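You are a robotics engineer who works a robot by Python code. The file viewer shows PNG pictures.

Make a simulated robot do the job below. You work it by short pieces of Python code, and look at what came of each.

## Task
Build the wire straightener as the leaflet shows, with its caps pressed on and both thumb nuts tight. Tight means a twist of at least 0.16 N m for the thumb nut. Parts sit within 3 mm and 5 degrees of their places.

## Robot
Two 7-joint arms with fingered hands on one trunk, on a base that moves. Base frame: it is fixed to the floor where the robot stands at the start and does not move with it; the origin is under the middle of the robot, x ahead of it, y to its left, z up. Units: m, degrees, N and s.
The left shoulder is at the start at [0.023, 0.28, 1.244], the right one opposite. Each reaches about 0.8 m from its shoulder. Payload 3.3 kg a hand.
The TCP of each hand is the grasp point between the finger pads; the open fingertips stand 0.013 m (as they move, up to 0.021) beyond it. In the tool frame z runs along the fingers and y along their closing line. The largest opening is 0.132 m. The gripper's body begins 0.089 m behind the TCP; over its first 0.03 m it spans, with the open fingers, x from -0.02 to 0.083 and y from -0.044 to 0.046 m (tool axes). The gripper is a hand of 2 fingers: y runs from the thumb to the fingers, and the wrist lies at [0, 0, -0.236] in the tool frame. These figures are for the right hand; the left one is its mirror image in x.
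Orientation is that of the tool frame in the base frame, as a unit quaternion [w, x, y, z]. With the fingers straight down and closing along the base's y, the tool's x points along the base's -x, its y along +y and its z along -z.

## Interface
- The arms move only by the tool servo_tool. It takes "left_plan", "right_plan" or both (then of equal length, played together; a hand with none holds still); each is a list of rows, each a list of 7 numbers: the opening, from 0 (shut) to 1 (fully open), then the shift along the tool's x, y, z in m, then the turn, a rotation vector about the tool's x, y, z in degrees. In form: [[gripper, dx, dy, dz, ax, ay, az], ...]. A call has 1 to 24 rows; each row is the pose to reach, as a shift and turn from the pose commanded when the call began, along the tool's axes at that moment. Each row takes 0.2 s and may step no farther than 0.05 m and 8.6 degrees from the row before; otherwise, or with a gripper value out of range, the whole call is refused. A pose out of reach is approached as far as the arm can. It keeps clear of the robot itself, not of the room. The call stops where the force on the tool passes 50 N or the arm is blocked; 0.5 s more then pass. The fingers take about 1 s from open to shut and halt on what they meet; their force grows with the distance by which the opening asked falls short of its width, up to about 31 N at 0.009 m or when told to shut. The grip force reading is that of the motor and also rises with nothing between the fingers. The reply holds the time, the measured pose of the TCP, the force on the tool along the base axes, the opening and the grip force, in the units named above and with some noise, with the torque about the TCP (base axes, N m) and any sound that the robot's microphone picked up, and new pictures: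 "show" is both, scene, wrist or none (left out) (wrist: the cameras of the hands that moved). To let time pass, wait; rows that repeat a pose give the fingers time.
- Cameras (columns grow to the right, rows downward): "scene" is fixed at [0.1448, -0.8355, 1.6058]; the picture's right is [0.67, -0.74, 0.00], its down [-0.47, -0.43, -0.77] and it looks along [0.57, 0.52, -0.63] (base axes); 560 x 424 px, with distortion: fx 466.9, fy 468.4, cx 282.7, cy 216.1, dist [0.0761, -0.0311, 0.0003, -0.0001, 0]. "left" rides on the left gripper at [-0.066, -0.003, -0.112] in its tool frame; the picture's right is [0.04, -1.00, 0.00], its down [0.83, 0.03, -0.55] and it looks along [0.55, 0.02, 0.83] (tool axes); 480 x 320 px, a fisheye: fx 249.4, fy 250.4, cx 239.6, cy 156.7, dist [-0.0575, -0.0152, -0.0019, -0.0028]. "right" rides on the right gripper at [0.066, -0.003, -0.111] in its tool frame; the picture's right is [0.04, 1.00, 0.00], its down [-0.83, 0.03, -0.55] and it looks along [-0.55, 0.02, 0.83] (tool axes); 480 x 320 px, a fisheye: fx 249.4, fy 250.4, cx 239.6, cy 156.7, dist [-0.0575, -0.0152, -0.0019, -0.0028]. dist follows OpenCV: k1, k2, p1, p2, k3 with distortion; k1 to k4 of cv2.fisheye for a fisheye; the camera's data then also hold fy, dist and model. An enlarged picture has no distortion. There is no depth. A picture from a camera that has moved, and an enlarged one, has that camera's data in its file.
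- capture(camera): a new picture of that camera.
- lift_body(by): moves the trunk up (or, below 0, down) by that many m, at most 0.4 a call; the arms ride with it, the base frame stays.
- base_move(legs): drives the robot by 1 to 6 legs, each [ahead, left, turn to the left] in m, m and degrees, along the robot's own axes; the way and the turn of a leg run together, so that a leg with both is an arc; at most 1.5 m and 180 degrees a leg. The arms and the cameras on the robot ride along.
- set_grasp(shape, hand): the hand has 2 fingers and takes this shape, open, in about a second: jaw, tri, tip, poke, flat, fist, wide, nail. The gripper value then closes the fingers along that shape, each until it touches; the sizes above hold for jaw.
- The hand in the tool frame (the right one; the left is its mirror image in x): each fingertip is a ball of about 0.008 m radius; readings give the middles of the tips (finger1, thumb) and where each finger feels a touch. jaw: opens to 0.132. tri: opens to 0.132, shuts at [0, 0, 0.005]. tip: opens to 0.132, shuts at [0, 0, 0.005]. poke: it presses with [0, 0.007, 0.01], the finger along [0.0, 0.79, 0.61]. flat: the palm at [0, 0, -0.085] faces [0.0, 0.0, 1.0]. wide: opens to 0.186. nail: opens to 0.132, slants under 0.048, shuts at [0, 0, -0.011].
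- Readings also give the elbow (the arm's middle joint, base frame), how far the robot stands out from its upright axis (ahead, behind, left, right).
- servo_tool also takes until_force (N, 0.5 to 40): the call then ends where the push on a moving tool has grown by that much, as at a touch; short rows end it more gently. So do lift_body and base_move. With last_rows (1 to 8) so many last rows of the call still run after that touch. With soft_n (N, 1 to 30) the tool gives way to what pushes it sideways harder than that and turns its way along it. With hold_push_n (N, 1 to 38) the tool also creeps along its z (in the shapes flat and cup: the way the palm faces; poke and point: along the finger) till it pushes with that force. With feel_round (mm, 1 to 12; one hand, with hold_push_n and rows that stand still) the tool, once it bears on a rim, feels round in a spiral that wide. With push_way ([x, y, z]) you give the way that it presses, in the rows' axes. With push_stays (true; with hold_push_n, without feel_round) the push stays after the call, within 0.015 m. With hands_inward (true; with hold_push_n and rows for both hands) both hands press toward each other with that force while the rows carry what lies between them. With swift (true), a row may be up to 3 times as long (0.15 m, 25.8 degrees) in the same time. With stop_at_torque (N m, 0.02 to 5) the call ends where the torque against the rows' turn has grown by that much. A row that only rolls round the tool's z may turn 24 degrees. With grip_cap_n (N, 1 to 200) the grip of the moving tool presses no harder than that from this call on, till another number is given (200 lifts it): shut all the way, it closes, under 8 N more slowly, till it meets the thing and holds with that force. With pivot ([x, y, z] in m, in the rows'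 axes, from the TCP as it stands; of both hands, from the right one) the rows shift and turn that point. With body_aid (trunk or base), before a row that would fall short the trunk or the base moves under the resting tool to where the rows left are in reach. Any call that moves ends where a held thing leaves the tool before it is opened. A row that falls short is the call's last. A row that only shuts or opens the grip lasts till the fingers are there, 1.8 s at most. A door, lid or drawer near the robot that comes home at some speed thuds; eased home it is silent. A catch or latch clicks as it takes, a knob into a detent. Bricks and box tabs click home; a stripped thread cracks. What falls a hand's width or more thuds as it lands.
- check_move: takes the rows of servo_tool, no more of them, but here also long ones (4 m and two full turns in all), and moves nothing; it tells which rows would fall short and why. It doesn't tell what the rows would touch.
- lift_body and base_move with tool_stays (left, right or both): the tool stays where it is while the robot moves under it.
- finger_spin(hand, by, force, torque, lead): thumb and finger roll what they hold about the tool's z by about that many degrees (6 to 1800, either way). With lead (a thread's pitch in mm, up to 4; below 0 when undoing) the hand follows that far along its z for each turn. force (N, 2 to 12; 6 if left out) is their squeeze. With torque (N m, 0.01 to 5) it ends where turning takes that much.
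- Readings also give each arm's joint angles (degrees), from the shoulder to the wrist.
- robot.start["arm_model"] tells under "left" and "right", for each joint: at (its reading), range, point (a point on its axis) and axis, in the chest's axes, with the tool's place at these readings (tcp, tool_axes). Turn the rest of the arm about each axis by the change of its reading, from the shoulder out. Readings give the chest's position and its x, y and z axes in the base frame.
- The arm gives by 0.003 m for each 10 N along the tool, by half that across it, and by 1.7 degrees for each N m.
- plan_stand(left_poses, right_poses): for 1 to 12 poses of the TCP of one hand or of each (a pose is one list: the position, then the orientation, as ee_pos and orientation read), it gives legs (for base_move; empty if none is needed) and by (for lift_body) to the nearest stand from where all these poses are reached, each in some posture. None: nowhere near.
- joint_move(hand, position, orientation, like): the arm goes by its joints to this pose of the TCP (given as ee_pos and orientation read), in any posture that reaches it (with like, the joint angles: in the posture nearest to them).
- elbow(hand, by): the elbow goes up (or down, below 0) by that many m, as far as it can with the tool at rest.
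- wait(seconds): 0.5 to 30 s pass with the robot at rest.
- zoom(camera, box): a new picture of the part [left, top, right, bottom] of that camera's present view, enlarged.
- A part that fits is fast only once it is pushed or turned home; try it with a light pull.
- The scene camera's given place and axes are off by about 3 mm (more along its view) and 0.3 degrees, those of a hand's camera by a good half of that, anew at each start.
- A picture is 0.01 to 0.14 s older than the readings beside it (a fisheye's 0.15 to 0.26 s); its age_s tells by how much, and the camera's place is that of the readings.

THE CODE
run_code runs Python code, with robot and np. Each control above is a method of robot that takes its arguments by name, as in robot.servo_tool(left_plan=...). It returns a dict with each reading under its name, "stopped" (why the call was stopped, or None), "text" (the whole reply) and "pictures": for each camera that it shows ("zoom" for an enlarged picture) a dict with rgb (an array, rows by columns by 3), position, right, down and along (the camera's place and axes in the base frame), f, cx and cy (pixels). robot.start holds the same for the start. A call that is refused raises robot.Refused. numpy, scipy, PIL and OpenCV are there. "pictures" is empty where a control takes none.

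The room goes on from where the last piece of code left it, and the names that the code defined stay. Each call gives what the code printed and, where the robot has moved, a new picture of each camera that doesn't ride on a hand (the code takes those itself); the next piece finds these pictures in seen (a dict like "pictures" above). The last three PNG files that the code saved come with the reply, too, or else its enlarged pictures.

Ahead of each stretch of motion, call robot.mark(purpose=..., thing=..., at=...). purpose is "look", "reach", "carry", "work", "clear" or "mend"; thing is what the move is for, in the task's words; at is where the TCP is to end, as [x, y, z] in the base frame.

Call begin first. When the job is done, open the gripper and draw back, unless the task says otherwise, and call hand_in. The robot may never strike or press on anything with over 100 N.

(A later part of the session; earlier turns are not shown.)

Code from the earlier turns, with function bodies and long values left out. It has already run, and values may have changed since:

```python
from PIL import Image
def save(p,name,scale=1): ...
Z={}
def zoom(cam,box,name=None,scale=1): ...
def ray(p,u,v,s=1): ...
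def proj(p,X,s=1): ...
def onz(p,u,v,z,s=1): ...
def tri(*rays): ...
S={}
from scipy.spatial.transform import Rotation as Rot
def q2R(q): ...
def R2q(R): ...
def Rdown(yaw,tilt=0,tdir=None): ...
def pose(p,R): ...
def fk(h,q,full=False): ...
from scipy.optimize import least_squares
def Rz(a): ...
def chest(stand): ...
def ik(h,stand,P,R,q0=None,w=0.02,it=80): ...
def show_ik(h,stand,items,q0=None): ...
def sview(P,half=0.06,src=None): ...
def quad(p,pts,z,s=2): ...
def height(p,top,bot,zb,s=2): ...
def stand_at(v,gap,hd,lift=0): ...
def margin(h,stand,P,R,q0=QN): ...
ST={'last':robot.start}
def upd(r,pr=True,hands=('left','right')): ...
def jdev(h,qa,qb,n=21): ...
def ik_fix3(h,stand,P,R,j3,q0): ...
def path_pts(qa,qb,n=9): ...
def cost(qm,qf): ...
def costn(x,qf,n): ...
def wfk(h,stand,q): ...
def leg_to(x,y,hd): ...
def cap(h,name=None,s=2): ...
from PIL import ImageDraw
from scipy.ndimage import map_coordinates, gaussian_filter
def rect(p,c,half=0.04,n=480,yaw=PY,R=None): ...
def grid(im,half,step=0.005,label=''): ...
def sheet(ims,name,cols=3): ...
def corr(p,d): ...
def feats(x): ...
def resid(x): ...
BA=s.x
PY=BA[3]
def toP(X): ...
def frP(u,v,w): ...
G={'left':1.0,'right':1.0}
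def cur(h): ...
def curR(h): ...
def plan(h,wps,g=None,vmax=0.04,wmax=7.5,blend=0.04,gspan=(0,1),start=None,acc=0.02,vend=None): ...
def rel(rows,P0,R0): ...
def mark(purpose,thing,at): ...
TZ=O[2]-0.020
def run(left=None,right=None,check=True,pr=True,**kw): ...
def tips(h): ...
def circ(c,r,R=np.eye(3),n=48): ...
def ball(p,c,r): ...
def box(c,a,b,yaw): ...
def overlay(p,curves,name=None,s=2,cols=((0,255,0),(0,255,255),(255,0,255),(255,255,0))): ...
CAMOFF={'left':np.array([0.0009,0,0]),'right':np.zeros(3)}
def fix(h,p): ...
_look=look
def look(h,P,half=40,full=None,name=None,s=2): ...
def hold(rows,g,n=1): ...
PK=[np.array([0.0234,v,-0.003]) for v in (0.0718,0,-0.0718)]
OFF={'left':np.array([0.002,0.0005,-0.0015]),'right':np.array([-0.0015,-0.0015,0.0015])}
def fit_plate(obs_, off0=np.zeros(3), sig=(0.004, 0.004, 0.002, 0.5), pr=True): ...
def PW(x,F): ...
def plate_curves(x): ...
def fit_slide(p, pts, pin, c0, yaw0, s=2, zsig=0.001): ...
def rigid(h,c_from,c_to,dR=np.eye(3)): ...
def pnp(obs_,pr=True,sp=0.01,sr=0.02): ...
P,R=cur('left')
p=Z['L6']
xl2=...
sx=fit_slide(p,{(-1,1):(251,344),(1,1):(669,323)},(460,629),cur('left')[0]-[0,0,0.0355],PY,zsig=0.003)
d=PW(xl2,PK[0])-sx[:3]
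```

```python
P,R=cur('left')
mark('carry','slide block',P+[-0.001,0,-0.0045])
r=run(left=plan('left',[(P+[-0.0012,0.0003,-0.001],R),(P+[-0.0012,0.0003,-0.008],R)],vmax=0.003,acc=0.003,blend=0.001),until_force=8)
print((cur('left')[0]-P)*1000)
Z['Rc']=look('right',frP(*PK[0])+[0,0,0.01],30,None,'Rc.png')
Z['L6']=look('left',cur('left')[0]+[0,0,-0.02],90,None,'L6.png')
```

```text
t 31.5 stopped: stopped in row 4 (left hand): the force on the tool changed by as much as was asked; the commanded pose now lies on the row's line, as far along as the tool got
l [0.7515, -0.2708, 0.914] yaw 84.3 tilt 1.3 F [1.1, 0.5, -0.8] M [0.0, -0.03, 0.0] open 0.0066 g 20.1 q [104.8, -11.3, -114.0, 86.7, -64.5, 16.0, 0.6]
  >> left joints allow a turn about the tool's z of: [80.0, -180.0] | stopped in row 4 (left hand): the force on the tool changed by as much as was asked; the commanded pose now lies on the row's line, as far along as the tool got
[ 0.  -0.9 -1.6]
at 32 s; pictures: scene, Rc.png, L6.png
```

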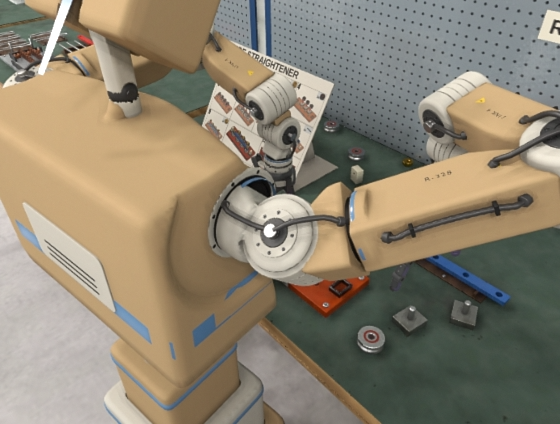

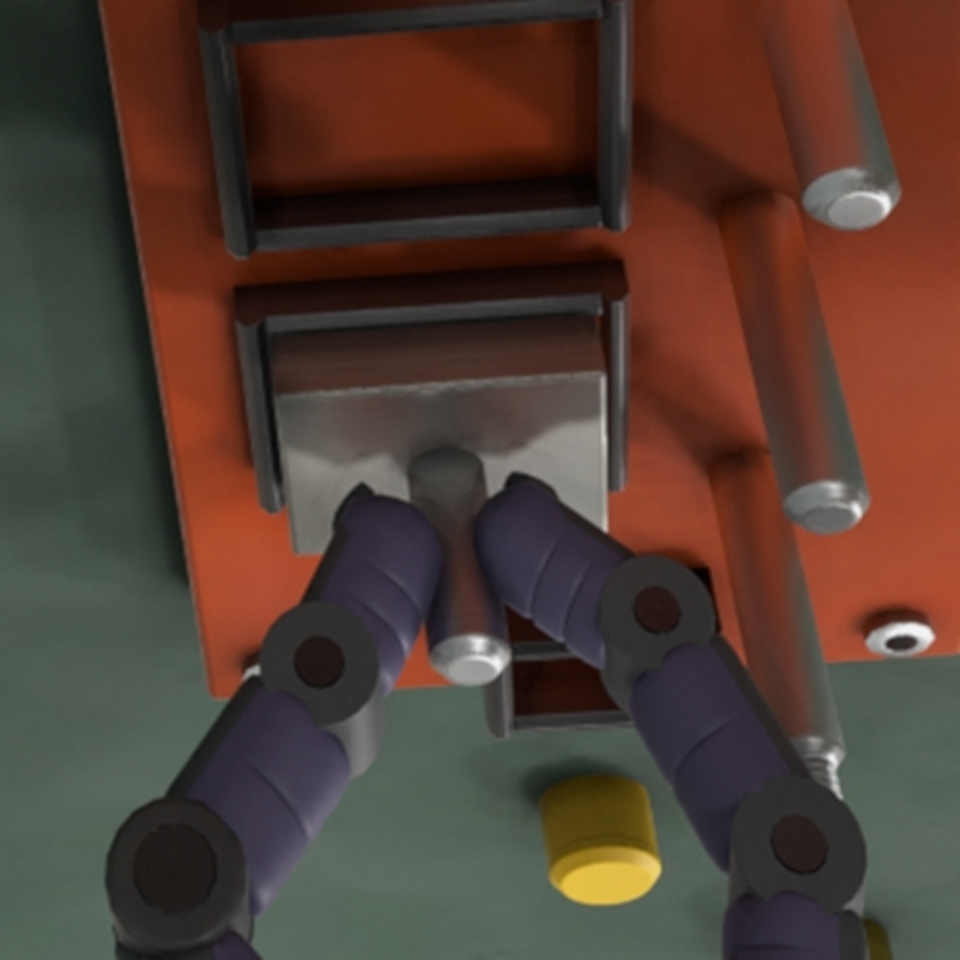

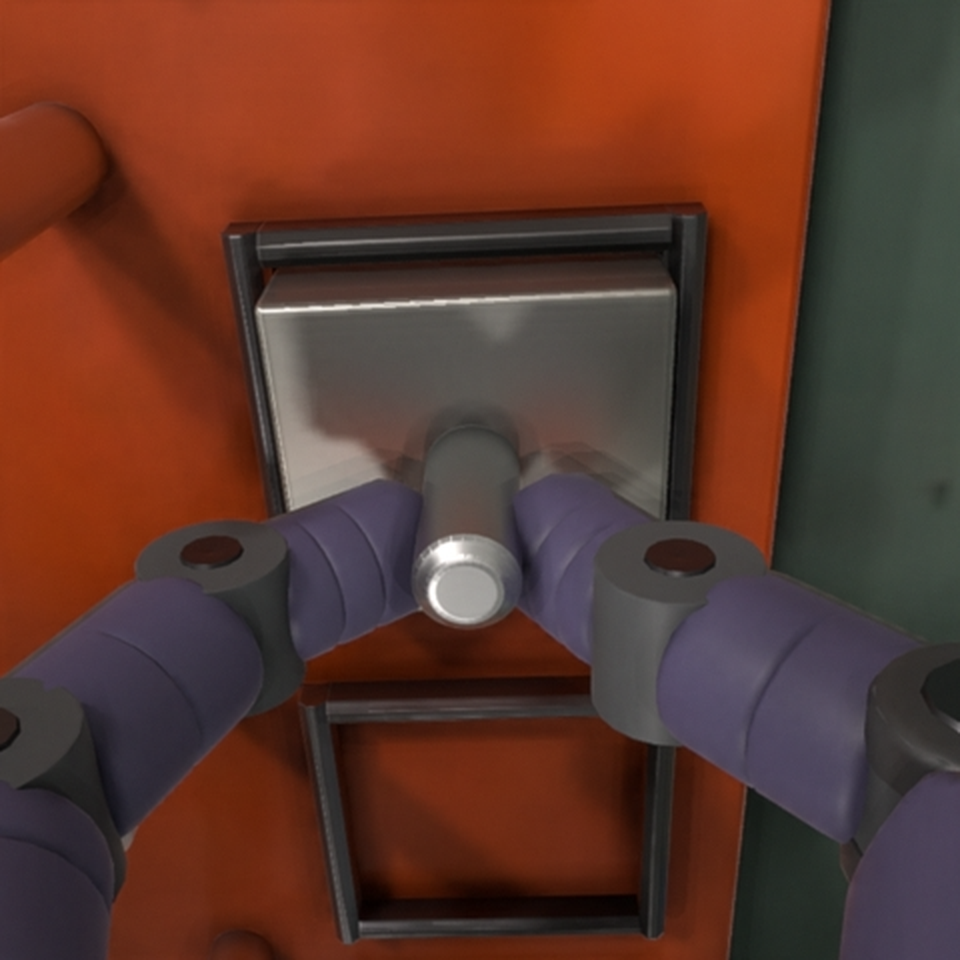

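```python
p=Z['Rc']
xr=fit_plate([(p,'p3',857,209,2),(p,'p2',827,516,2),(p,'sFL',901,640,2)],OFF['right'])
def slide_curves(x,k,dz=0): return [box(PW(x,k+[0,0,0.0145+dz]),0.0492,0.043,PY+x[3]),circ(PW(x,k+[0,0,0.045+dz]),0.0036)]
a=overlay(p,plate_curves(xr)[:2]+slide_curves(xr,PK[0]))
p=Z['L6']
xl2=fit_plate([(p,PK[0]+[-.030,.0273,.0045],223,234,2),(p,PK[0]+[.030,.0273,.0045],708,212,2),(p,PK[1]+[-.030,-.0273,.0055],341,944,2),(p,PK[1]+[.030,-.0273,.0055],664,937,2),(p,PK[1]+[-.030,.0273,.0055],302,703,2)],xl2[:3])
b=overlay(p,plate_curves(xl2)[:2]+slide_curves(xl2,PK[0]))
sheet([a,b],'o.png')
def sh(p,x):
    q=dict(p); q['position']=p['position']-x[:3]; return q
for n,(ra,la) in {'pin':((470,667),(466,594)),}.items():
    X,e=tri(ray(sh(Z['Rc'],xr),*ra,2),ray(sh(Z['L6'],xl2),*la,2)); print(n,(toP(X)-PK[0])*1000,e)
```

```text
plate off mm [ 0.0014 -1.566   0.6851] dyaw -0.14 res px [-1.3 -0.1  2.1 -0.7 -0.8  1.2]
plate off mm [ 3.1504 -1.8209 -2.3578] dyaw -0.04 res px [ 0.7  0.7  0.3 -0.1 -1.5 -1.1  2.5 -0.9 -2.2  1.1]
pin [ 0.3104 -1.0331 46.4185] [0.47, 0.47]
at 32 s; pictures: o.png
```

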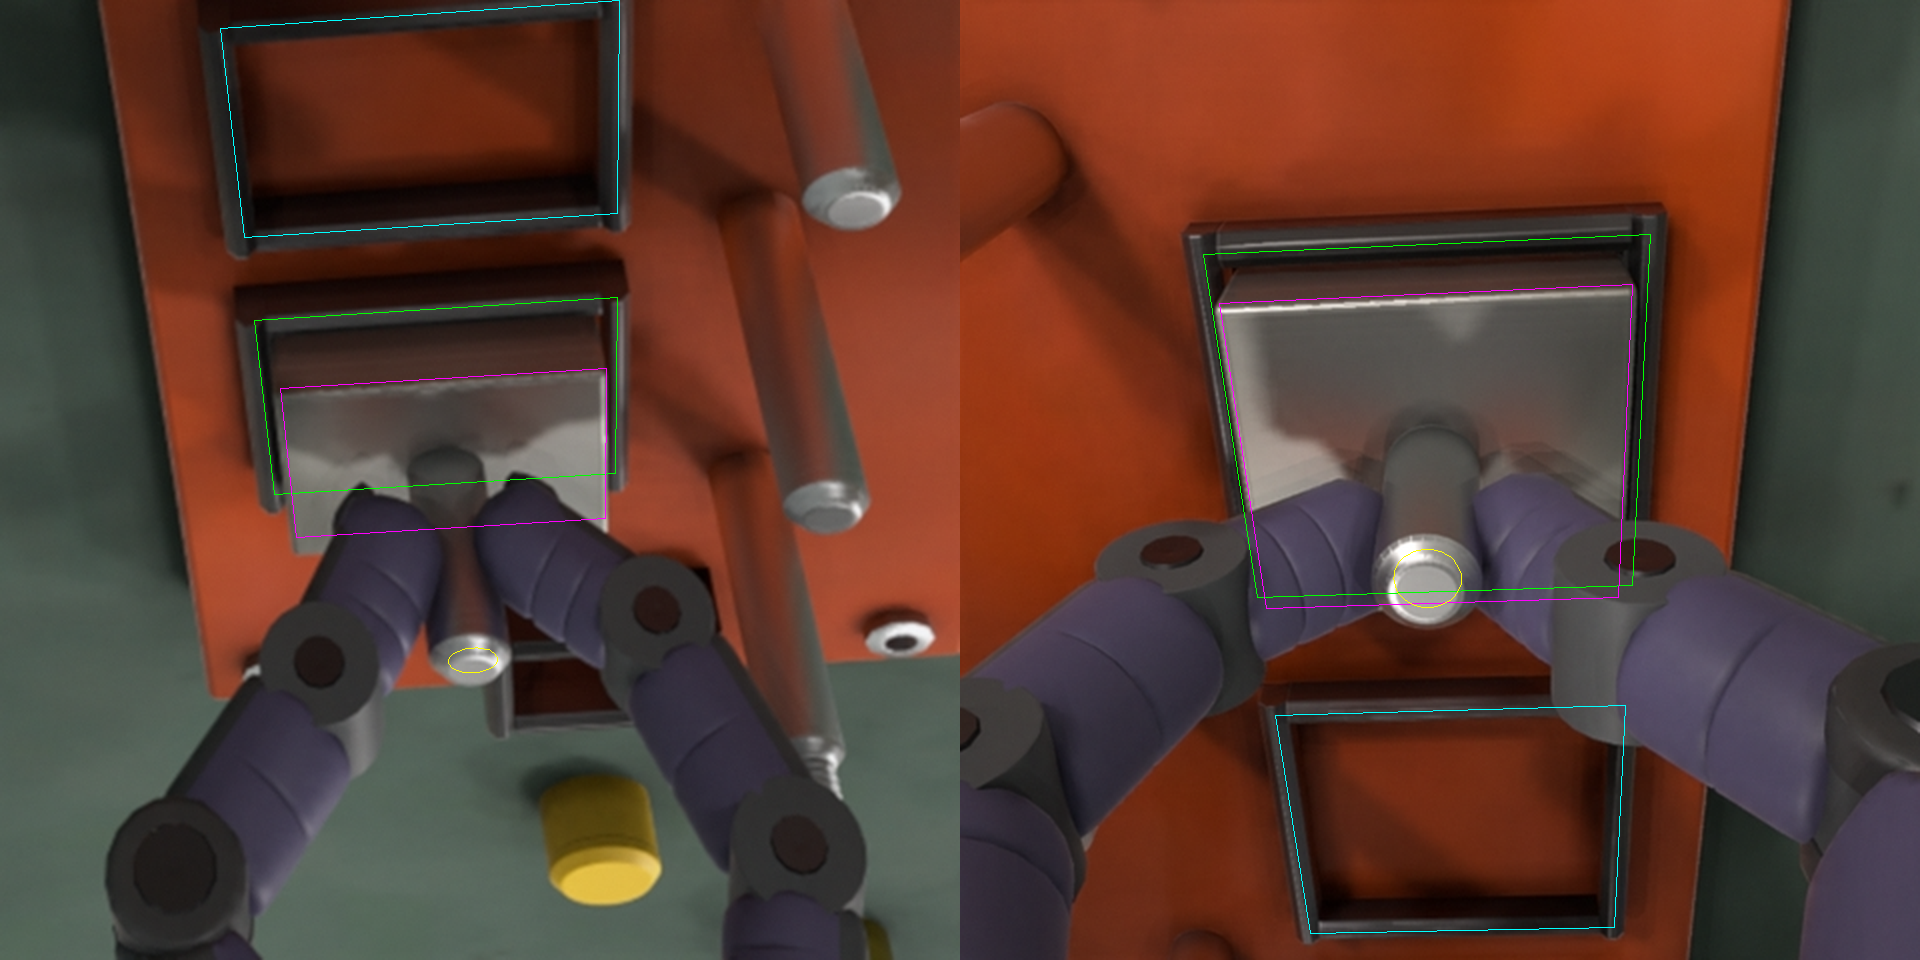

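```python
def scn(im,u,v,h): return onz(corr(Z[im],BA[22:28]),u,v,TZ+h,2)
for k,(im,u,v,h) in {'sp1':('a',322,419,.015),'sp2':('a',499,493,.015),'cap1':('a',750,530,.013),'nut1':('a',763,308,.015),'st1':('a',696,185,.019),
 'st2':('c',422,244,.019),'st3':('c',271,80,.019),'nut2':('c',730,303,.015),'blk1':('c',657,566,.019),'blk2':('c',825,481,.019),'g1':('c',427,349,.044),'g2':('c',531,691,.044),
 'R2':('sR2',606,336,.045),'R1':('sR1',600,332,.045),'st4':('d',200,692,.019),'sp3':('b',730,180,.015),'sp4':('b',824,267,.015),'cap2':('b',973,19,.013),'cap3':('d',679,82,.013)}.items():
    S[k]=scn(im,u,v,h)
print(S['sp2'],S['R1'],S['R2'])
def release(h,g,n=2):
    P,R=cur(h); return [(g,P,R)]*n
def chain(h,first,wps,**kw):
    g0=G[h]; G[h]=first[-1][0]; rows=first+plan(h,wps,start=first[-1][1:],**kw); G[h]=g0; return rows
P,R=cur('left'); Ph=np.r_[S['sp2'][:2]+[0.002,0],TZ+0.07]
mark('clear','slide block',Ph)
r=run(left=chain('left',release('left',0.22),[(P+[0,0,0.07],None),(Ph+[0,0,0.05],Rdown(90+PY)),(Ph,None)],g=0.34,gspan=(0.4,0.9),blend=0.05))
Z['Rc']=look('right',frP(*PK[0])+[0,0,0.01],30,None)
overlay(Z['Rc'],slide_curves(xr,PK[0]),'o.png',s=1.5);
```

```text
[0.6977 0.0012 0.8759] [ 0.737  -0.6271  0.9059] [ 0.82   -0.6973  0.9059]
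t 35.4 stopped: None
l [0.698, 0.0031, 0.9293] yaw 84.0 tilt 0.3 F [0.1, -1.1, -0.1] M [-0.01, 0.0, 0.02] open 0.0449 g 0.0 q [111.1, 45.0, -119.0, 130.7, -69.8, 1.8, -15.5]
  >> left joints allow a turn about the tool's z of: [150.0, -180.0]
at 35 s; pictures: scene, o.png
```

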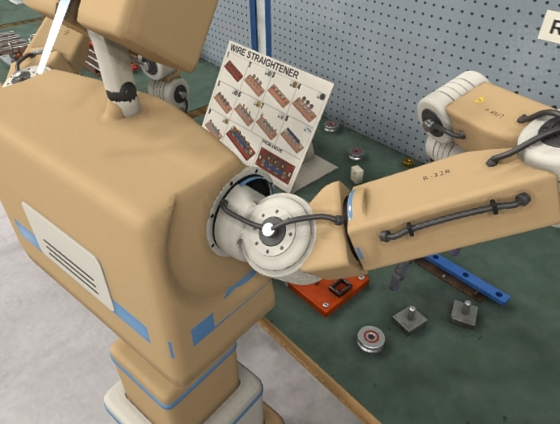

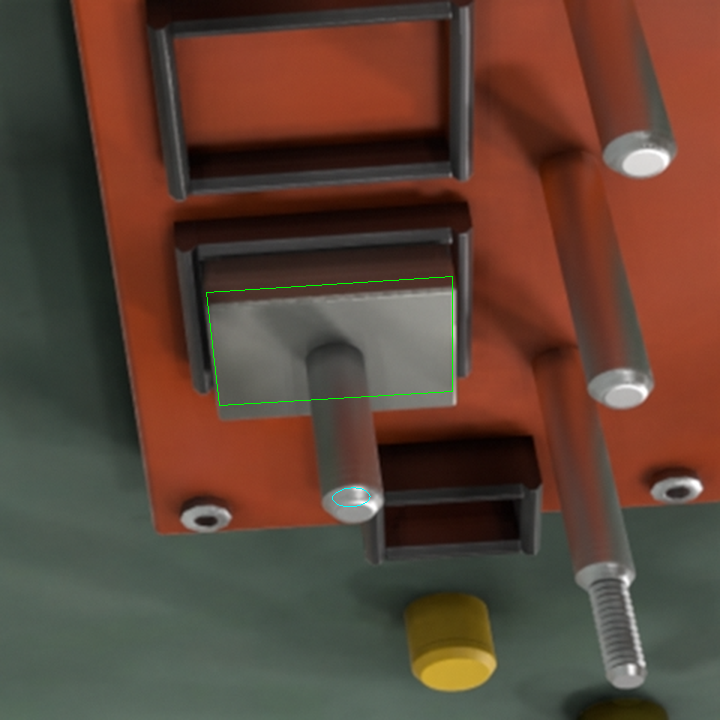

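```python
from scipy.signal import fftconvolve
def find_circle(p,c,radii,search=0.005,res=0.0001,R=None,arc=None,ret=False):
    # centre of concentric circles lying in the level plane through c
    half=max(radii)+search+0.002; n=int(2*half/res)//2*2+1; half=n*res/2
    im=rect(p,c,half,n,0,R).astype(float)
    sg=max(1.5,0.6*np.linalg.norm(np.array(c)-p['position'])/p['f']/res)
    gx=gaussian_filter(im,(sg,sg,0),order=(0,1,0)); gy=gaussian_filter(im,(sg,sg,0),order=(1,0,0))
    a=(gx*gx-gy*gy).sum(2); b=(2*gx*gy).sum(2); m=np.hypot(a,b); nrm=np.sqrt(m)+0.25*np.percentile(np.sqrt(m),97)
    w=np.sqrt(m)/nrm/(m+1e-9); a*=w; b*=w
    k=int((max(radii)+0.001)/res); yy,xx=np.mgrid[-k:k+1,-k:k+1]; rr=np.hypot(xx,yy)*res; th=np.arctan2(yy,xx)
    ker=sum(np.exp(-0.5*((rr-r)/0.00022)**2)/np.sqrt(r) for r in radii)
    sc_=fftconvolve(a,ker*np.cos(2*th),'same')+fftconvolve(b,ker*np.sin(2*th),'same')
    c0=(n-1)//2; yy,xx=np.mgrid[:n,:n]; sc_[np.hypot(yy-c0,xx-c0)*res>search]=-1e9
    i,j=np.unravel_index(sc_.argmax(),sc_.shape); Rm=np.eye(3) if R is None else R
    X=np.array(c)-(i-c0)*res*Rm[:,0]-(j-c0)*res*Rm[:,1]; q=sc_.max()/ker.sum()
    return (X,q) if ret else X
def patch(p,c,radii,half=None,n=240,label='',yaw=PY):
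    half=half or max(radii)+0.005
    im=Image.fromarray(rect(p,c,half,n,yaw)); d=ImageDraw.Draw(im); k=n/2/half; m=(n-1)/2
    for r in radii:
        for a in range(0,360,30): d.arc([m-r*k,m-r*k,m+r*k,m+r*k],a,a+12,fill=(0,255,0))
    d.text((3,3),label,fill=(255,255,0)); return np.array(im)
Ph=np.r_[S['R1'][:2]+[-0.001,-0.001],TZ+0.085]
mark('reach','slide block',np.r_[Ph[:2],TZ+0.036])
r=run(right=plan('right',[(Ph,Rdown(75.7))],g=0.27,vmax=0.02,acc=0.01)); print(r['right_fingertips'])
Z['R2']=look('right',Ph-[0,0,0.055],70)
overlay(Z['R2'],[ball(Z['R2'],t,rr) for t,rr in zip(tips('right'),(0.008,0.0088))],'o.png');
```

```text
t 37.8 stopped: None
r [0.7371, -0.6293, 0.9451] yaw 75.8 tilt 0.1 F [0.3, 0.2, -0.6] M [-0.01, -0.01, -0.02] open 0.0332 g 0.0 q [120.2, 53.4, -127.4, 125.5, -69.5, 6.3, -6.2]
  >> right joints allow a turn about the tool's z of: [180.0, -160.0]
[[-0.0003, 0.023, 0.0056], [0.0004, -0.0262, 0.0053]]
at 38 s; pictures: scene, o.png
```

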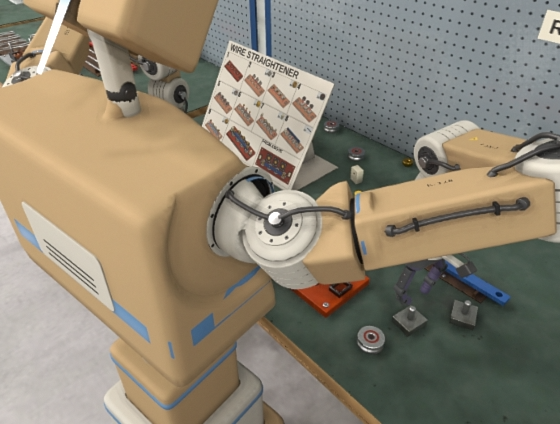

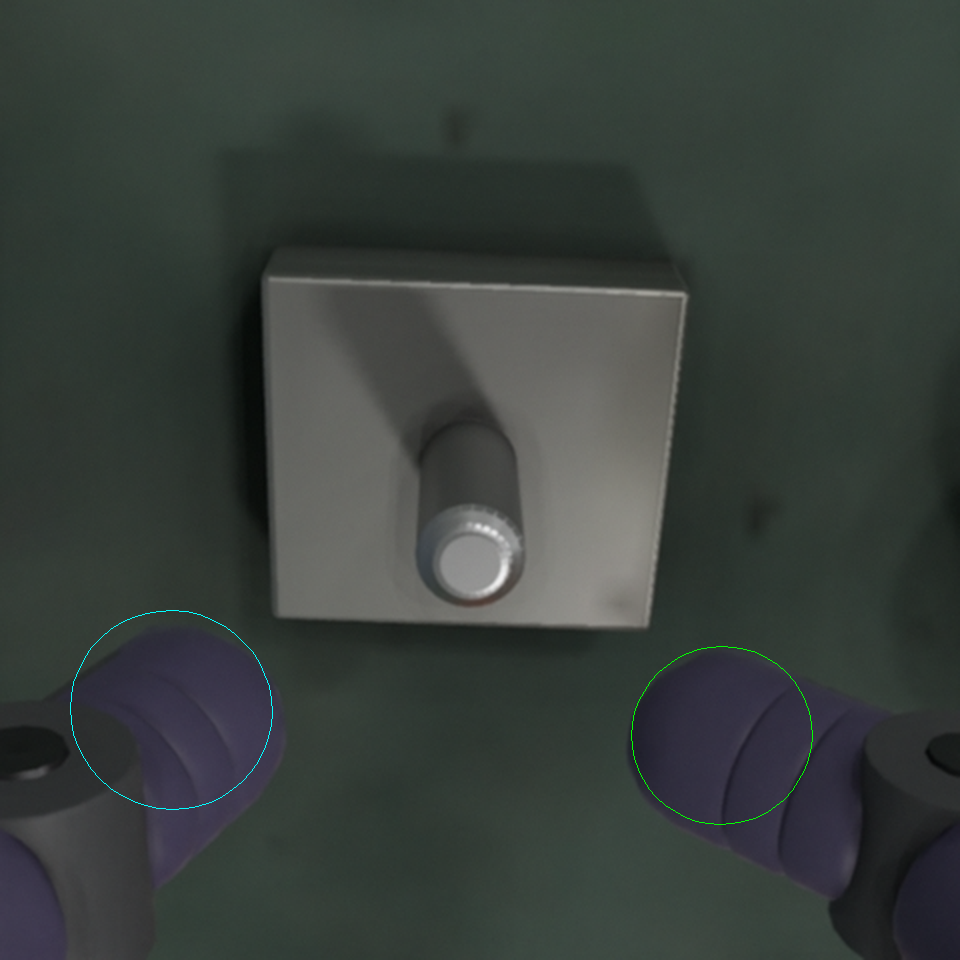

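```python
CAMOFF['right']=np.array([-0.0003,-0.0008,0]); p=fix('right',Z['R2'])
def slide_on_table(p,pts,pin):
    def f(x):
        R=Rz(x[3]); e=[]
        for (i,j),uv in pts.items(): e+=list(proj(p,x[:3]+R@np.array([i*.0246,j*.0215,.0145]),2)[0]-uv)
        e+=list(proj(p,x[:3]+[0,0,.045],2)[0]-pin); return e
    c=onz(p,*pin,TZ+.045,2); a=onz(p,*pts[(1,-1)],TZ+.0145,2)-onz(p,*pts[(-1,-1)],TZ+.0145,2)
    r=least_squares(f,np.r_[c[:2],TZ,np.degrees(np.arctan2(a[1],a[0]))],x_scale=[.001]*3+[.2]); print('slide',r.x,np.round(r.fun,1)); return r.x
sx=slide_on_table(p,{(1,-1):(262,277),(1,1):(273,617),(-1,1):(651,628),(-1,-1):(688,293)},(471,564))
Pg=sx[:3]+[0,0,0.036]
mark('reach','slide block',Pg)
r=run(right=hold(hold(plan('right',[(Pg,Rdown(90+sx[3]))],vmax=0.02,acc=0.01),G['right'],1),0.0,2),grip_cap_n=20)
assert r['right_opening']>0.004
P0,_=cur('right'); Pt=frP(*PK[1])+OFF['right']
mark('carry','slide block',Pt+[0,0,0.036])
r=run(right=plan('right',[(P0+[0,0,0.085],None),(np.r_[Pt[:2],0.985],Rdown(90+PY)),(np.r_[Pt[:2],0.931],None)],vmax=0.035,blend=0.05))
Z['R3']=look('right',cur('right')[0]+[0,0.005,-0.03],115,None,'R3.png')
```

```text
slide [  0.7364  -0.6316   0.8632 -13.8481] [ 0.1 -0.5  1.9 -0.3 -1.5  0.5  0.4 -1.2 -0.8  1.4]
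t 40.9 stopped: None
r [0.7363, -0.6304, 0.8989] yaw 75.8 tilt 0.1 F [0.0, 0.6, 0.2] M [-0.02, -0.01, 0.02] open 0.008 g 19.8 q [110.6, 53.4, -127.1, 122.5, -66.0, -1.2, -8.9]
  >> right joints allow a turn about the tool's z of: [180.0, -160.0]
t 44.8 stopped: None
r [0.7374, -0.3379, 0.933] yaw 85.1 tilt 0.4 F [-0.8, -0.1, -0.9] M [0.04, 0.0, 0.01] open 0.0073 g 20.4 q [108.6, -2.0, -111.9, 102.9, -64.3, 11.8, 21.2]
  >> right joints allow a turn about the tool's z of: [150.0, -200.0]
at 45 s; pictures: scene, R3.png
```

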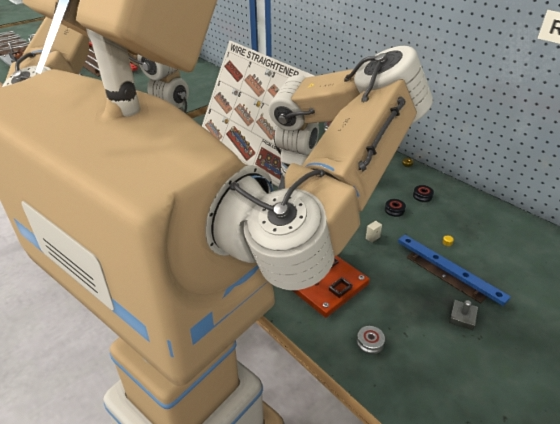

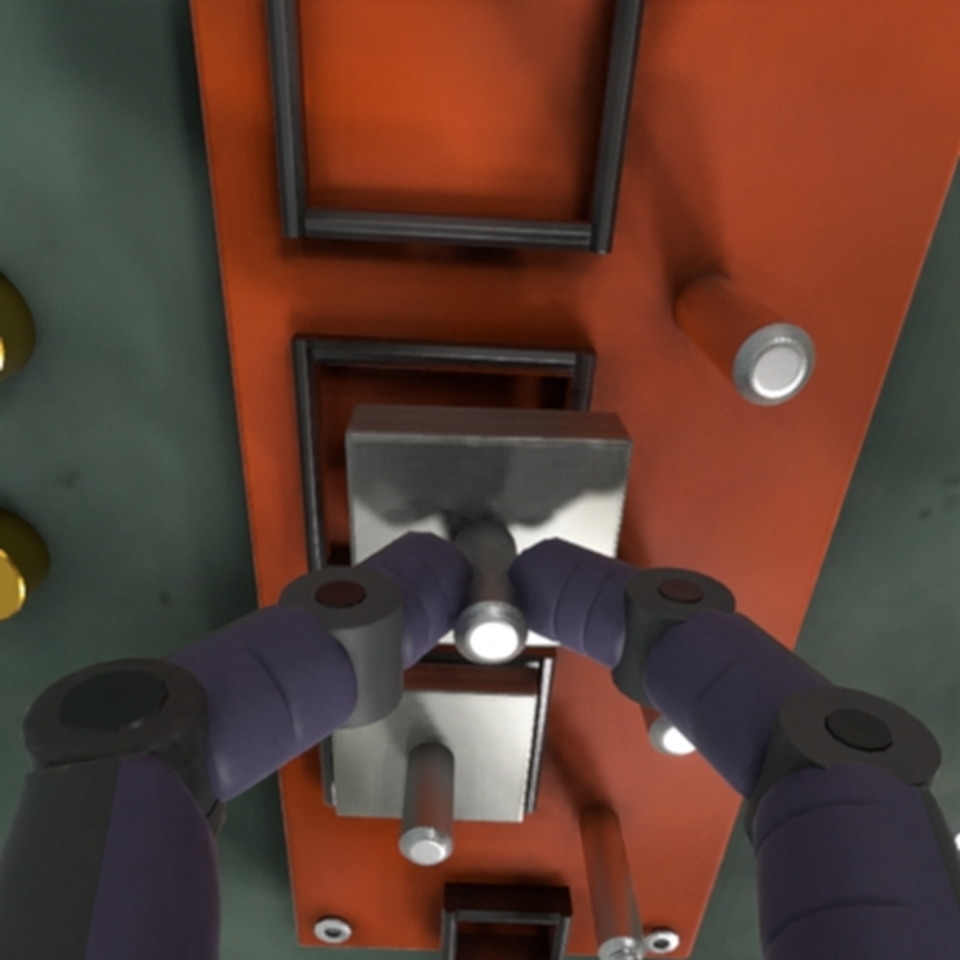

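```python
# filtered estimate of the commanded pose; pictures are put in that frame
def camT(ps):
    pos=np.mean([p['Rt'].T@(p['position']-p['tcp']) for p in ps],0)
    R=Rot.from_matrix([p['Rt'].T@np.stack([p['right'],p['down'],p['along']],1) for p in ps]).mean().as_matrix(); return pos,R
CT={'left':camT([Z[k] for k in('L2','L3','L4','L5','L6')]),'right':camT([Z['R3']]+[dict(fix('right',Z[k]),tcp=Z[k]['tcp'],Rt=Z[k]['Rt']) for k in('R2','Rc')])}
print(CT)
def raw(h):
    r=ST['last']; return np.array(r[h+'_ee_pos']),q2R(r[h+'_orientation'])
EST={h:raw(h) for h in('left','right')}
def cur(h): return EST[h][0].copy(),EST[h][1].copy()
def blendest(h,P,R,kp,kr):
    Pm,Rm=raw(h); EST[h]=(P+kp*(Pm-P),Rot.from_rotvec(kr*Rot.from_matrix(Rm@R.T).as_rotvec()).as_matrix()@R)
def reset_est(hs=('left','right')):
    for h in hs: EST[h]=raw(h)
def setcam(h,p):
    P,R=cur(h); q=dict(p); q['position']=P+R@CT[h][0]; M=R@CT[h][1]; q['right'],q['down'],q['along']=M.T; q['tcp'],q['Rt']=P,R; return q
FULL={}
def cap(h,name=None,s=2):
    p=setcam(h,robot.capture(camera=h)['pictures'][h]); FULL[h]=p
    if name: save(p,name,s)
    return p
def look(h,P,half=40,full=None,name=None,s=2):
    if full is None: full=cap(h)
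    return setcam(h,_look(h,P,half,full,name,s))
def run(left=None,right=None,check=True,pr=True,**kw):
    pl={h:list(r) for h,r in (('left',left),('right',right)) if r}
    N=max(len(r) for r in pl.values())
    for r in pl.values(): r+= [r[-1]]*(N-len(r))
    ref={h:cur(h) for h in pl}; st0=dict(ref); nch=-(-N//24); sz=-(-N//nch)
    for i in range(0,N,sz):
        a={h+'_plan':rel(r[i:i+sz],*ref[h]) for h,r in pl.items()}
        if check:
            c=robot.check_move(**a); ST['check']=c
            if 'every row is in reach' not in c['text']:
                print('CHECK:',c['text'])
                if check!='warn': raise RuntimeError('out of reach')
        res=robot.servo_tool(**a,**kw); ST['last']=res
        for h,r in pl.items(): G[h]=r[min(i+sz,N)-1][0]; ref[h]=r[min(i+sz,N)-1][1:]
        if res['stopped']: break
    for h in pl:
        free=not res['stopped'] and not any(k in kw for k in('hold_push_n','soft_n','feel_round')) and np.linalg.norm(raw(h)[0]-ref[h][0])<0.008
        d=np.linalg.norm(ref[h][0]-st0[h][0])
        blendest(h,*ref[h],(0.3 if d<0.1 else 0.6) if free else 1.0,0.35 if free or np.degrees(Rot.from_matrix(raw(h)[1]@ref[h][1].T).magnitude())<1 else 1.0)
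    upd(res,pr,tuple(pl))
    extra=[l for l in res['text'].split('\n') if not l.startswith(('left','right','clock','trunk travel','robot x','stands out','chest','stopped in'))]
    if extra and pr: print('  >>',' | '.join(extra))
    return res
def rim(k,i,j,w=.0045): return PK[k]+[i*.030,j*.0273,w]
p=Z['R3']
xr=fit_plate([(p,'p3',777,368,2),(p,'sBL',333,931,2),(p,'sFL',661,941,2),(p,rim(1,1,-1),291,344,2),(p,rim(1,-1,-1),597,359,2),(p,rim(2,1,1,.0055),284,238,2),(p,rim(2,-1,1,.0055),612,253,2)],OFF['right'])
sx=fit_slide(p,{(1,-1):(346,433),(-1,-1):(632,443)},(493,639),cur('right')[0]-[0,0,0.036],PY)
print('delta mm',(PW(xr,PK[1])-sx[:3])*1000)
dR=Rz(PY+xr[3]-sx[3]); Pe,Re=rigid('right',sx[:3],PW(xr,PK[1]),dR)
mark('carry','slide block',Pe)
r=run(right=plan('right',[(Pe+[0,0,0.0115],Re)],vmax=0.006,acc=0.005))
Z['R4']=look('right',cur('right')[0]+[0,0.005,-0.03],115,None,'R4.png')
```

```text
{'left': (array([-0.066 , -0.0034, -0.1115]), array([[ 0.041 ,  0.8318,  0.5536],
       [-0.9992,  0.0347,  0.0218],
       [-0.0011, -0.554 ,  0.8325]])), 'right': (array([ 0.0664, -0.0033, -0.1112]), array([[ 0.0405, -0.8321, -0.5532],
       [ 0.9992,  0.034 ,  0.0221],
       [ 0.0004, -0.5536,  0.8328]]))}
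plate off mm [ 2.2647 -3.1073  1.6973] dyaw 0.09 res px [-1.3  2.8  0.9  1.   1.5  2.2  0.9 -6.6  0.7 -6.5 -0.4  2.6 -0.7  4.5]
slide bottom [ 0.7368 -0.3349  0.8977] yaw -5.25 tilt 0.32 -2.10 res [ 1.1 -0.1 -0.8 -0.5 -0.3  0.4]
delta mm [  8.0735  -3.3889 -18.108 ]
t 46.0 stopped: None
r [0.7466, -0.3411, 0.9263] yaw 85.1 tilt 0.4 F [-0.2, -0.3, -1.5] M [-0.04, -0.02, -0.02] open 0.0073 g 19.8 q [107.5, -1.7, -113.2, 101.0, -63.7, 11.4, 19.0]
at 46 s; pictures: scene, R4.png
```

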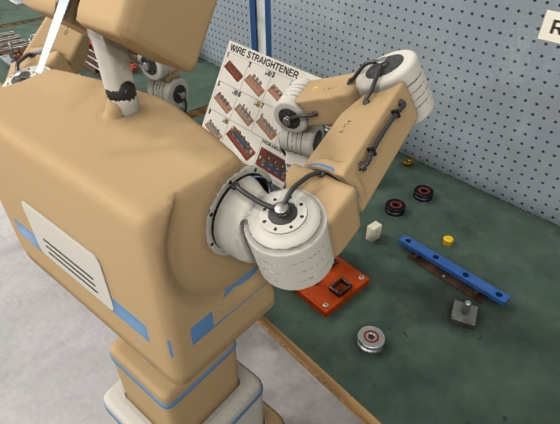

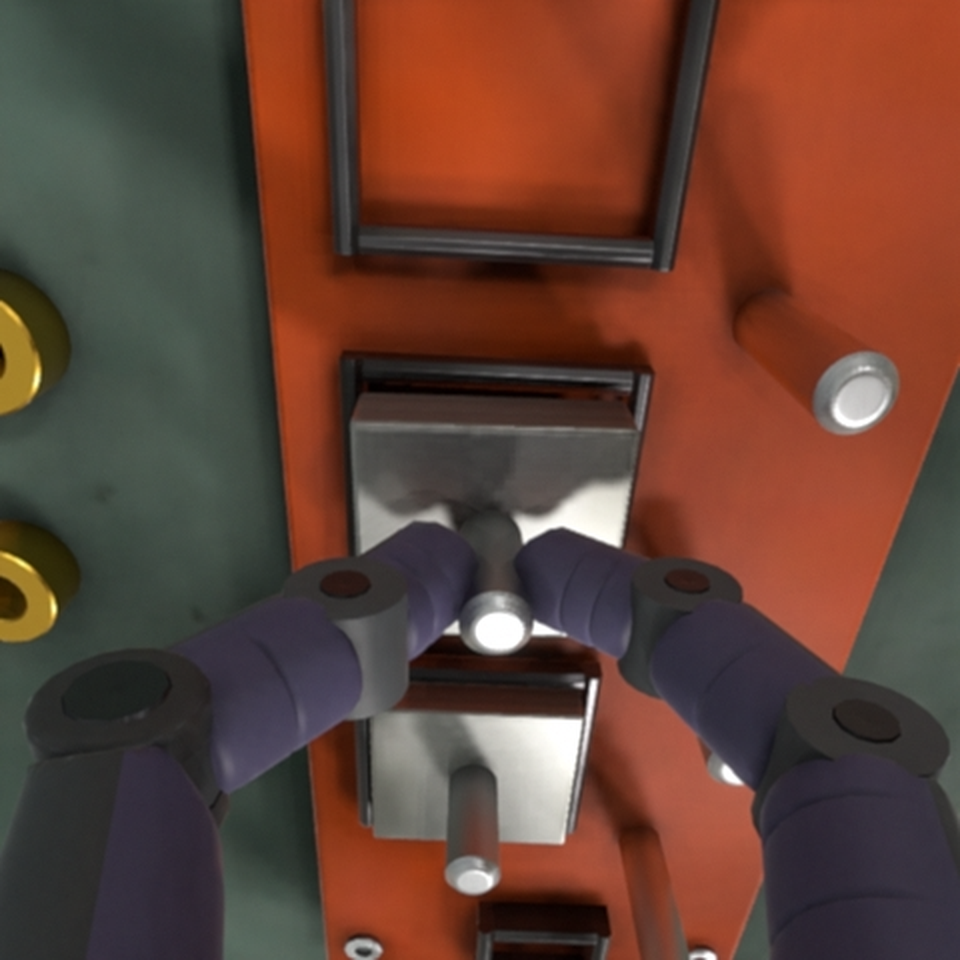

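```python
def rim(k,i,j,w=.0045): return PK[k]+[i*.0299,j*.0264,w]
p=Z['R4']
xr=fit_plate([(p,'p3',859,397,2),(p,'sBL',363,949,2),(p,rim(1,1,-1),341,358,2),(p,rim(1,-1,-1),655,374,2),(p,rim(2,1,1,.0055),336,255,2),(p,rim(2,-1,1,.0055),674,271,2)],xr[:3])
sx=fit_slide(p,{(1,-1):(349,421),(-1,-1):(640,431)},(498,631),cur('right')[0]-[0,0,0.036],PY)
d=PW(xr,PK[1])-sx[:3]; print('delta mm',d*1000)
def sink(h,d,extra=0.003,force=6,dR=np.eye(3),first=0.002):
    P,R=cur(h); R=dR@R
    r=run(**{h:plan(h,[(P+[d[0],d[1],-first],R),(P+[d[0],d[1],d[2]-extra],R)],vmax=0.004,acc=0.004,blend=0.001)},until_force=force)
    print('went mm',(cur(h)[0]-P)*1000,'of',round(d[2]*1000,1)); return r
mark('carry','slide block',cur('right')[0]+d)
r=sink('right',d)
Z['R5']=look('right',cur('right')[0]+[0,0.005,-0.03],115,None,'R5.png',1.5)
```

```text
plate off mm [ 0.5335 -3.0446  1.7015] dyaw 0.06 res px [-1.   2.7  1.9  0.2  0.8  1.5 -0.7  1.   0.1 -3.7 -0.1 -2.1]
slide bottom [ 0.7442 -0.3397  0.8915] yaw -5.15 tilt -0.57 -2.01 res [ 1.7 -0.1 -1.3 -0.6 -0.4  0.5]
delta mm [ -0.9835   1.4891 -11.9021]
t 47.6 stopped: stopped in row 5 (right hand): the force on the tool changed by as much as was asked; the commanded pose now lies on the row's line, as far along as the tool got
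r [0.7458, -0.3392, 0.9168] yaw 85.1 tilt 0.4 F [1.5, -0.4, -0.5] M [0.01, -0.02, 0.0] open 0.0074 g 20.5 q [106.2, -2.2, -113.9, 100.5, -63.3, 10.1, 18.8]
went mm [-0.0105  2.0324 -9.5644] of -11.9
at 48 s; pictures: scene, R5.png
```

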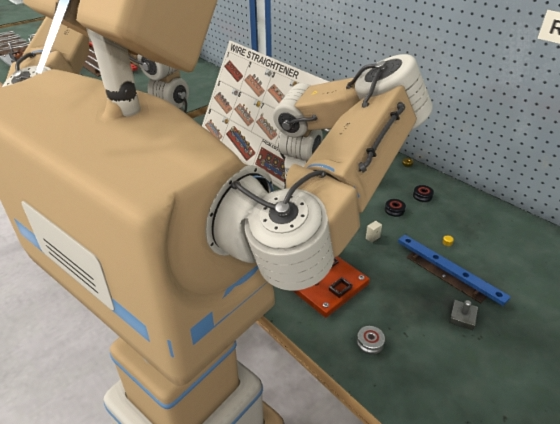

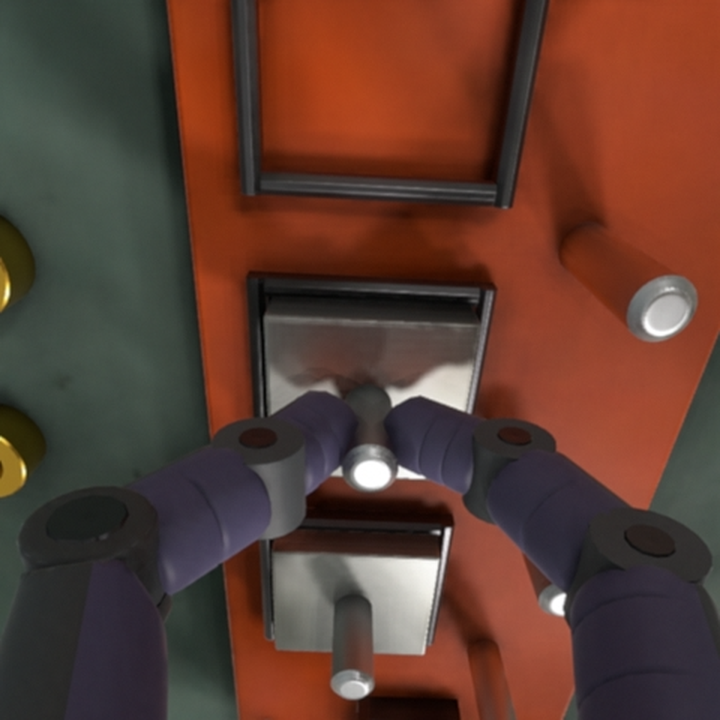

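```python
P,R=cur('right'); Ph=np.r_[S['R2'][:2]+[0,-0.003],TZ+0.087]
mark('clear','slide block',P+[0,0,0.07])
rows=chain('right',release('right',0.24),[(P+[0,0,0.075],None),(Ph+[0,0,0.04],Rdown(107.9)),(Ph,None)],g=0.27,blend=0.05)
r=run(right=rows)
Z['R2']=look('right',Ph-[0,0,0.055],70,None,'o.png')
```

```text
t 52.5 stopped: None
r [0.8188, -0.7024, 0.9458] yaw 107.8 tilt 0.2 F [-0.3, -0.2, -0.3] M [0.04, 0.01, 0.02] open 0.0356 g 0.0 q [119.2, 50.7, -133.5, 96.1, -67.3, 15.1, -64.1]
at 53 s; pictures: scene, o.png
```

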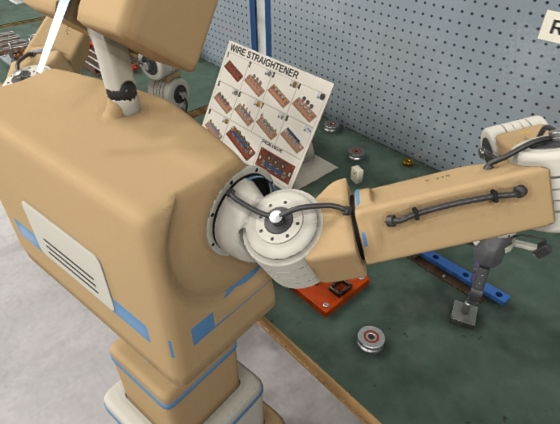

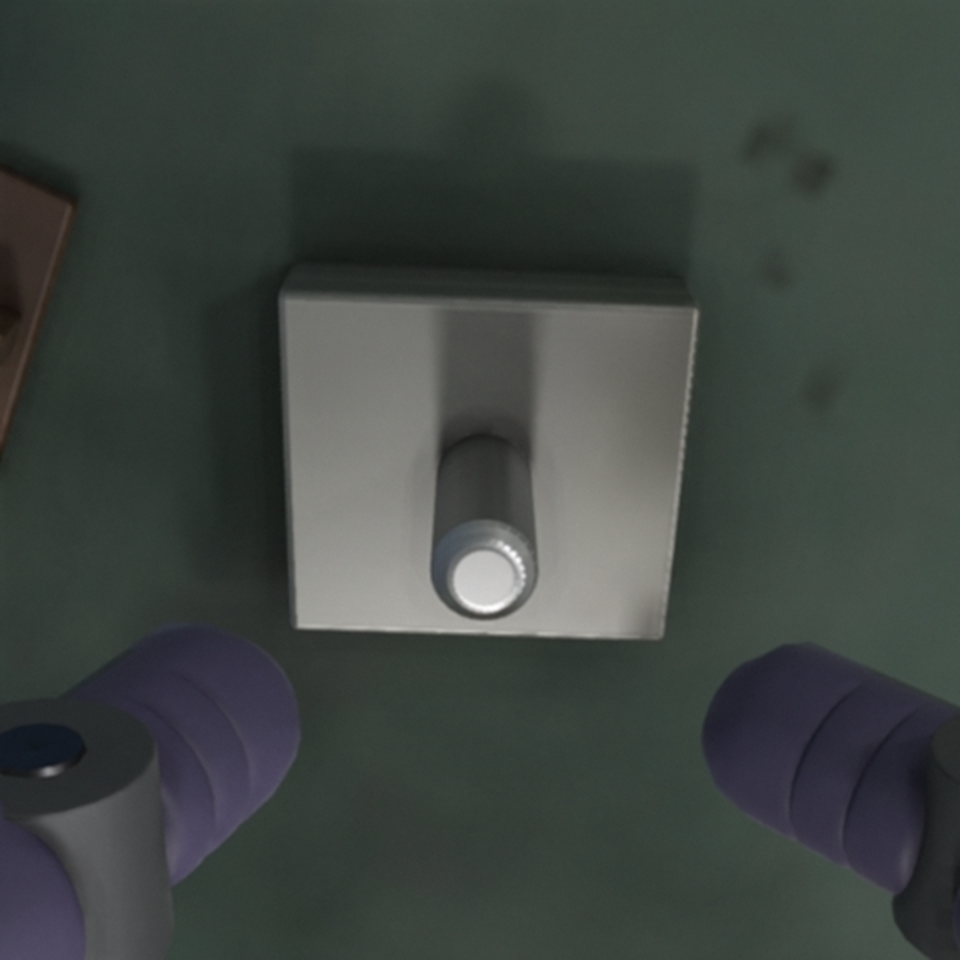

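```python
sx=slide_on_table(Z['R2'],{(1,-1):(278,293),(1,1):(293,629),(-1,1):(665,639),(-1,-1):(698,308)},(485,580))
Pg=sx[:3]+[0,0,0.036]
mark('reach','slide block',Pg)
r=run(right=hold(hold(plan('right',[(Pg,Rdown(90+sx[3]))],vmax=0.02,acc=0.01),G['right'],1),0.0,2),grip_cap_n=20)
assert r['right_opening']>0.004
OFF['right']=np.array([0.0008,-0.0035,0.0017]); OFF['left']=np.array([0.002,-0.001,-0.002])
P0,_=cur('right'); Pt=frP(*PK[2])+OFF['right']
mark('carry','slide block',Pt+[0,0,0.036])
r=run(right=plan('right',[(P0+[0,0,0.085],None),(np.r_[Pt[:2],0.985],Rdown(90+PY)),(np.r_[Pt[:2],0.9295],None)],vmax=0.035,blend=0.05))
Z['R3']=look('right',cur('right')[0]+[0,0.005,-0.03],115,None,'R3.png')
```

```text
slide [ 0.8198 -0.7009  0.8643 18.4617] [ 0.1  1.2  0.2 -0.2 -0.9 -0.1  1.7 -0.7 -1.1 -0.2]
t 55.3 stopped: None
r [0.82, -0.6984, 0.9003] yaw 108.2 tilt 0.3 F [-0.3, 0.3, -0.6] M [-0.02, -0.02, 0.01] open 0.0086 g 18.4 q [108.6, 51.8, -126.8, 93.4, -66.7, 9.5, -66.2]
t 59.0 stopped: None
r [0.7358, -0.409, 0.9282] yaw 84.9 tilt 0.2 F [-0.2, 0.4, -1.1] M [-0.05, -0.03, -0.01] open 0.008 g 20.2 q [106.9, 11.7, -112.3, 114.4, -66.5, 6.3, 18.1]
at 59 s; pictures: scene, R3.png
```

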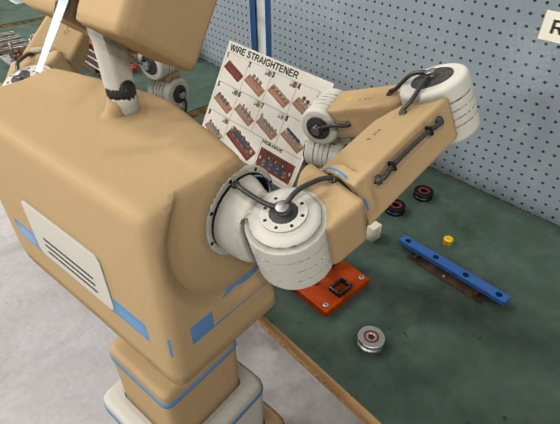

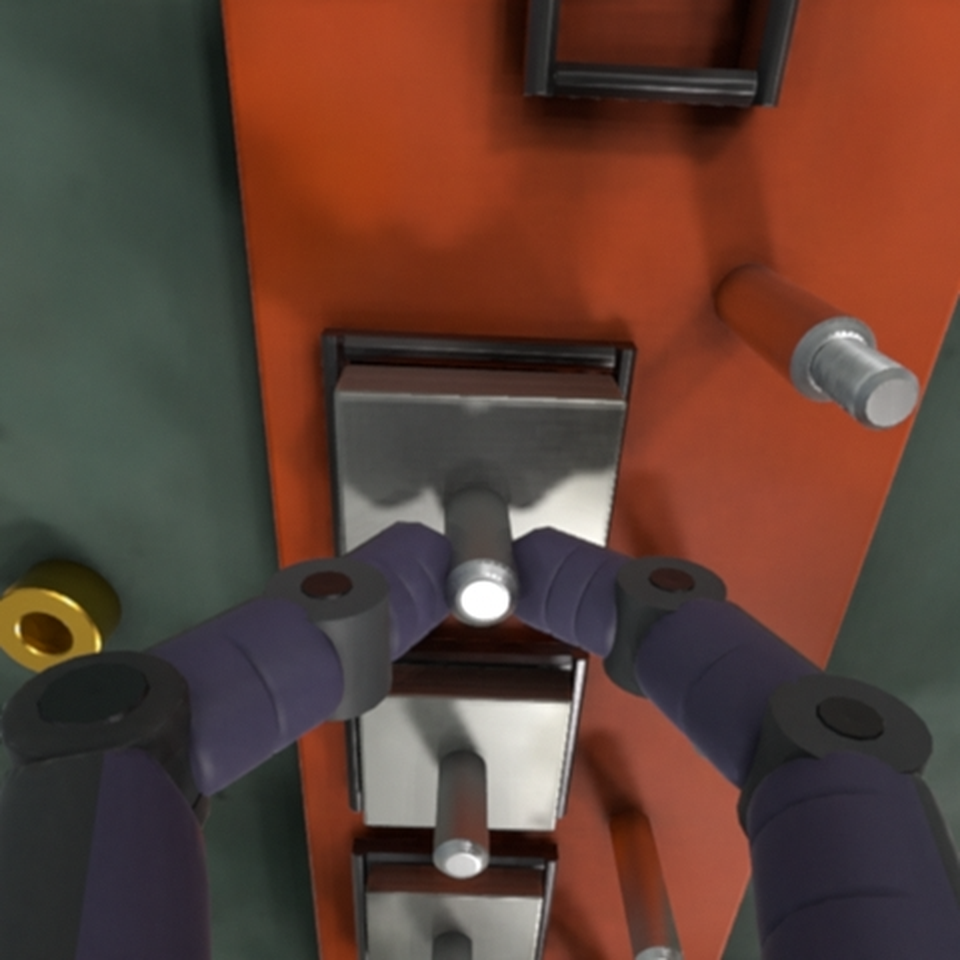

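```python
p=Z['R3']
def sock(k,i,j,w=.007): return np.array([-.0013+i*.0199,k*.1523+j*.0148,w])
xr=fit_plate([(p,'p4',889,399,2),(p,rim(2,1,-1),321,334,2),(p,rim(2,-1,-1),637,349,2),(p,rim(1,1,1,.0055),349,810,2),(p,rim(1,-1,1,.0055),567,816,2),(p,sock(-1,1,1),525,95,2),(p,sock(-1,-1,1),779,106,2)],OFF['right'])
sx=fit_slide(p,{(1,-1):(333,393),(-1,-1):(627,403)},(484,600),cur('right')[0]-[0,0,0.036],PY)
d=PW(xr,PK[2])-sx[:3]; print('delta mm',d*1000)
if np.linalg.norm(d[:2])<0.003:
    mark('carry','slide block',cur('right')[0]+d)
    r=sink('right',d,dR=Rz(PY+xr[3]-sx[3]))
    Z['R5']=look('right',cur('right')[0]+[0,0.005,-0.03],115,None,'R5.png',1.5)
```

```text
plate off mm [ 0.6254 -4.4091  3.0073] dyaw -0.01 res px [ 4.   4.2  0.3  0.9  0.2 -0.2  0.4 -3.9 -0.1 -3.2 -2.2 -2.  -3.5 -0.1]
slide bottom [ 0.7367 -0.4122  0.8935] yaw -5.49 tilt 1.03 -2.12 res [ 1.3 -0.2 -1.  -0.5 -0.3  0.5]
delta mm [ -0.1541   1.0861 -12.6043]
t 60.4 stopped: stopped in row 5 (right hand): the force on the tool changed by as much as was asked; the commanded pose now lies on the row's line, as far along as the tool got
r [0.7359, -0.4074, 0.9217] yaw 84.9 tilt 0.2 F [0.6, 0.0, -1.0] M [0.01, 0.0, 0.0] open 0.0086 g 19.7 q [105.9, 11.4, -112.6, 113.9, -66.3, 5.4, 18.0]
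went mm [-0.2677  2.0816 -7.02  ] of -12.6
at 60 s; pictures: scene, R5.png
```

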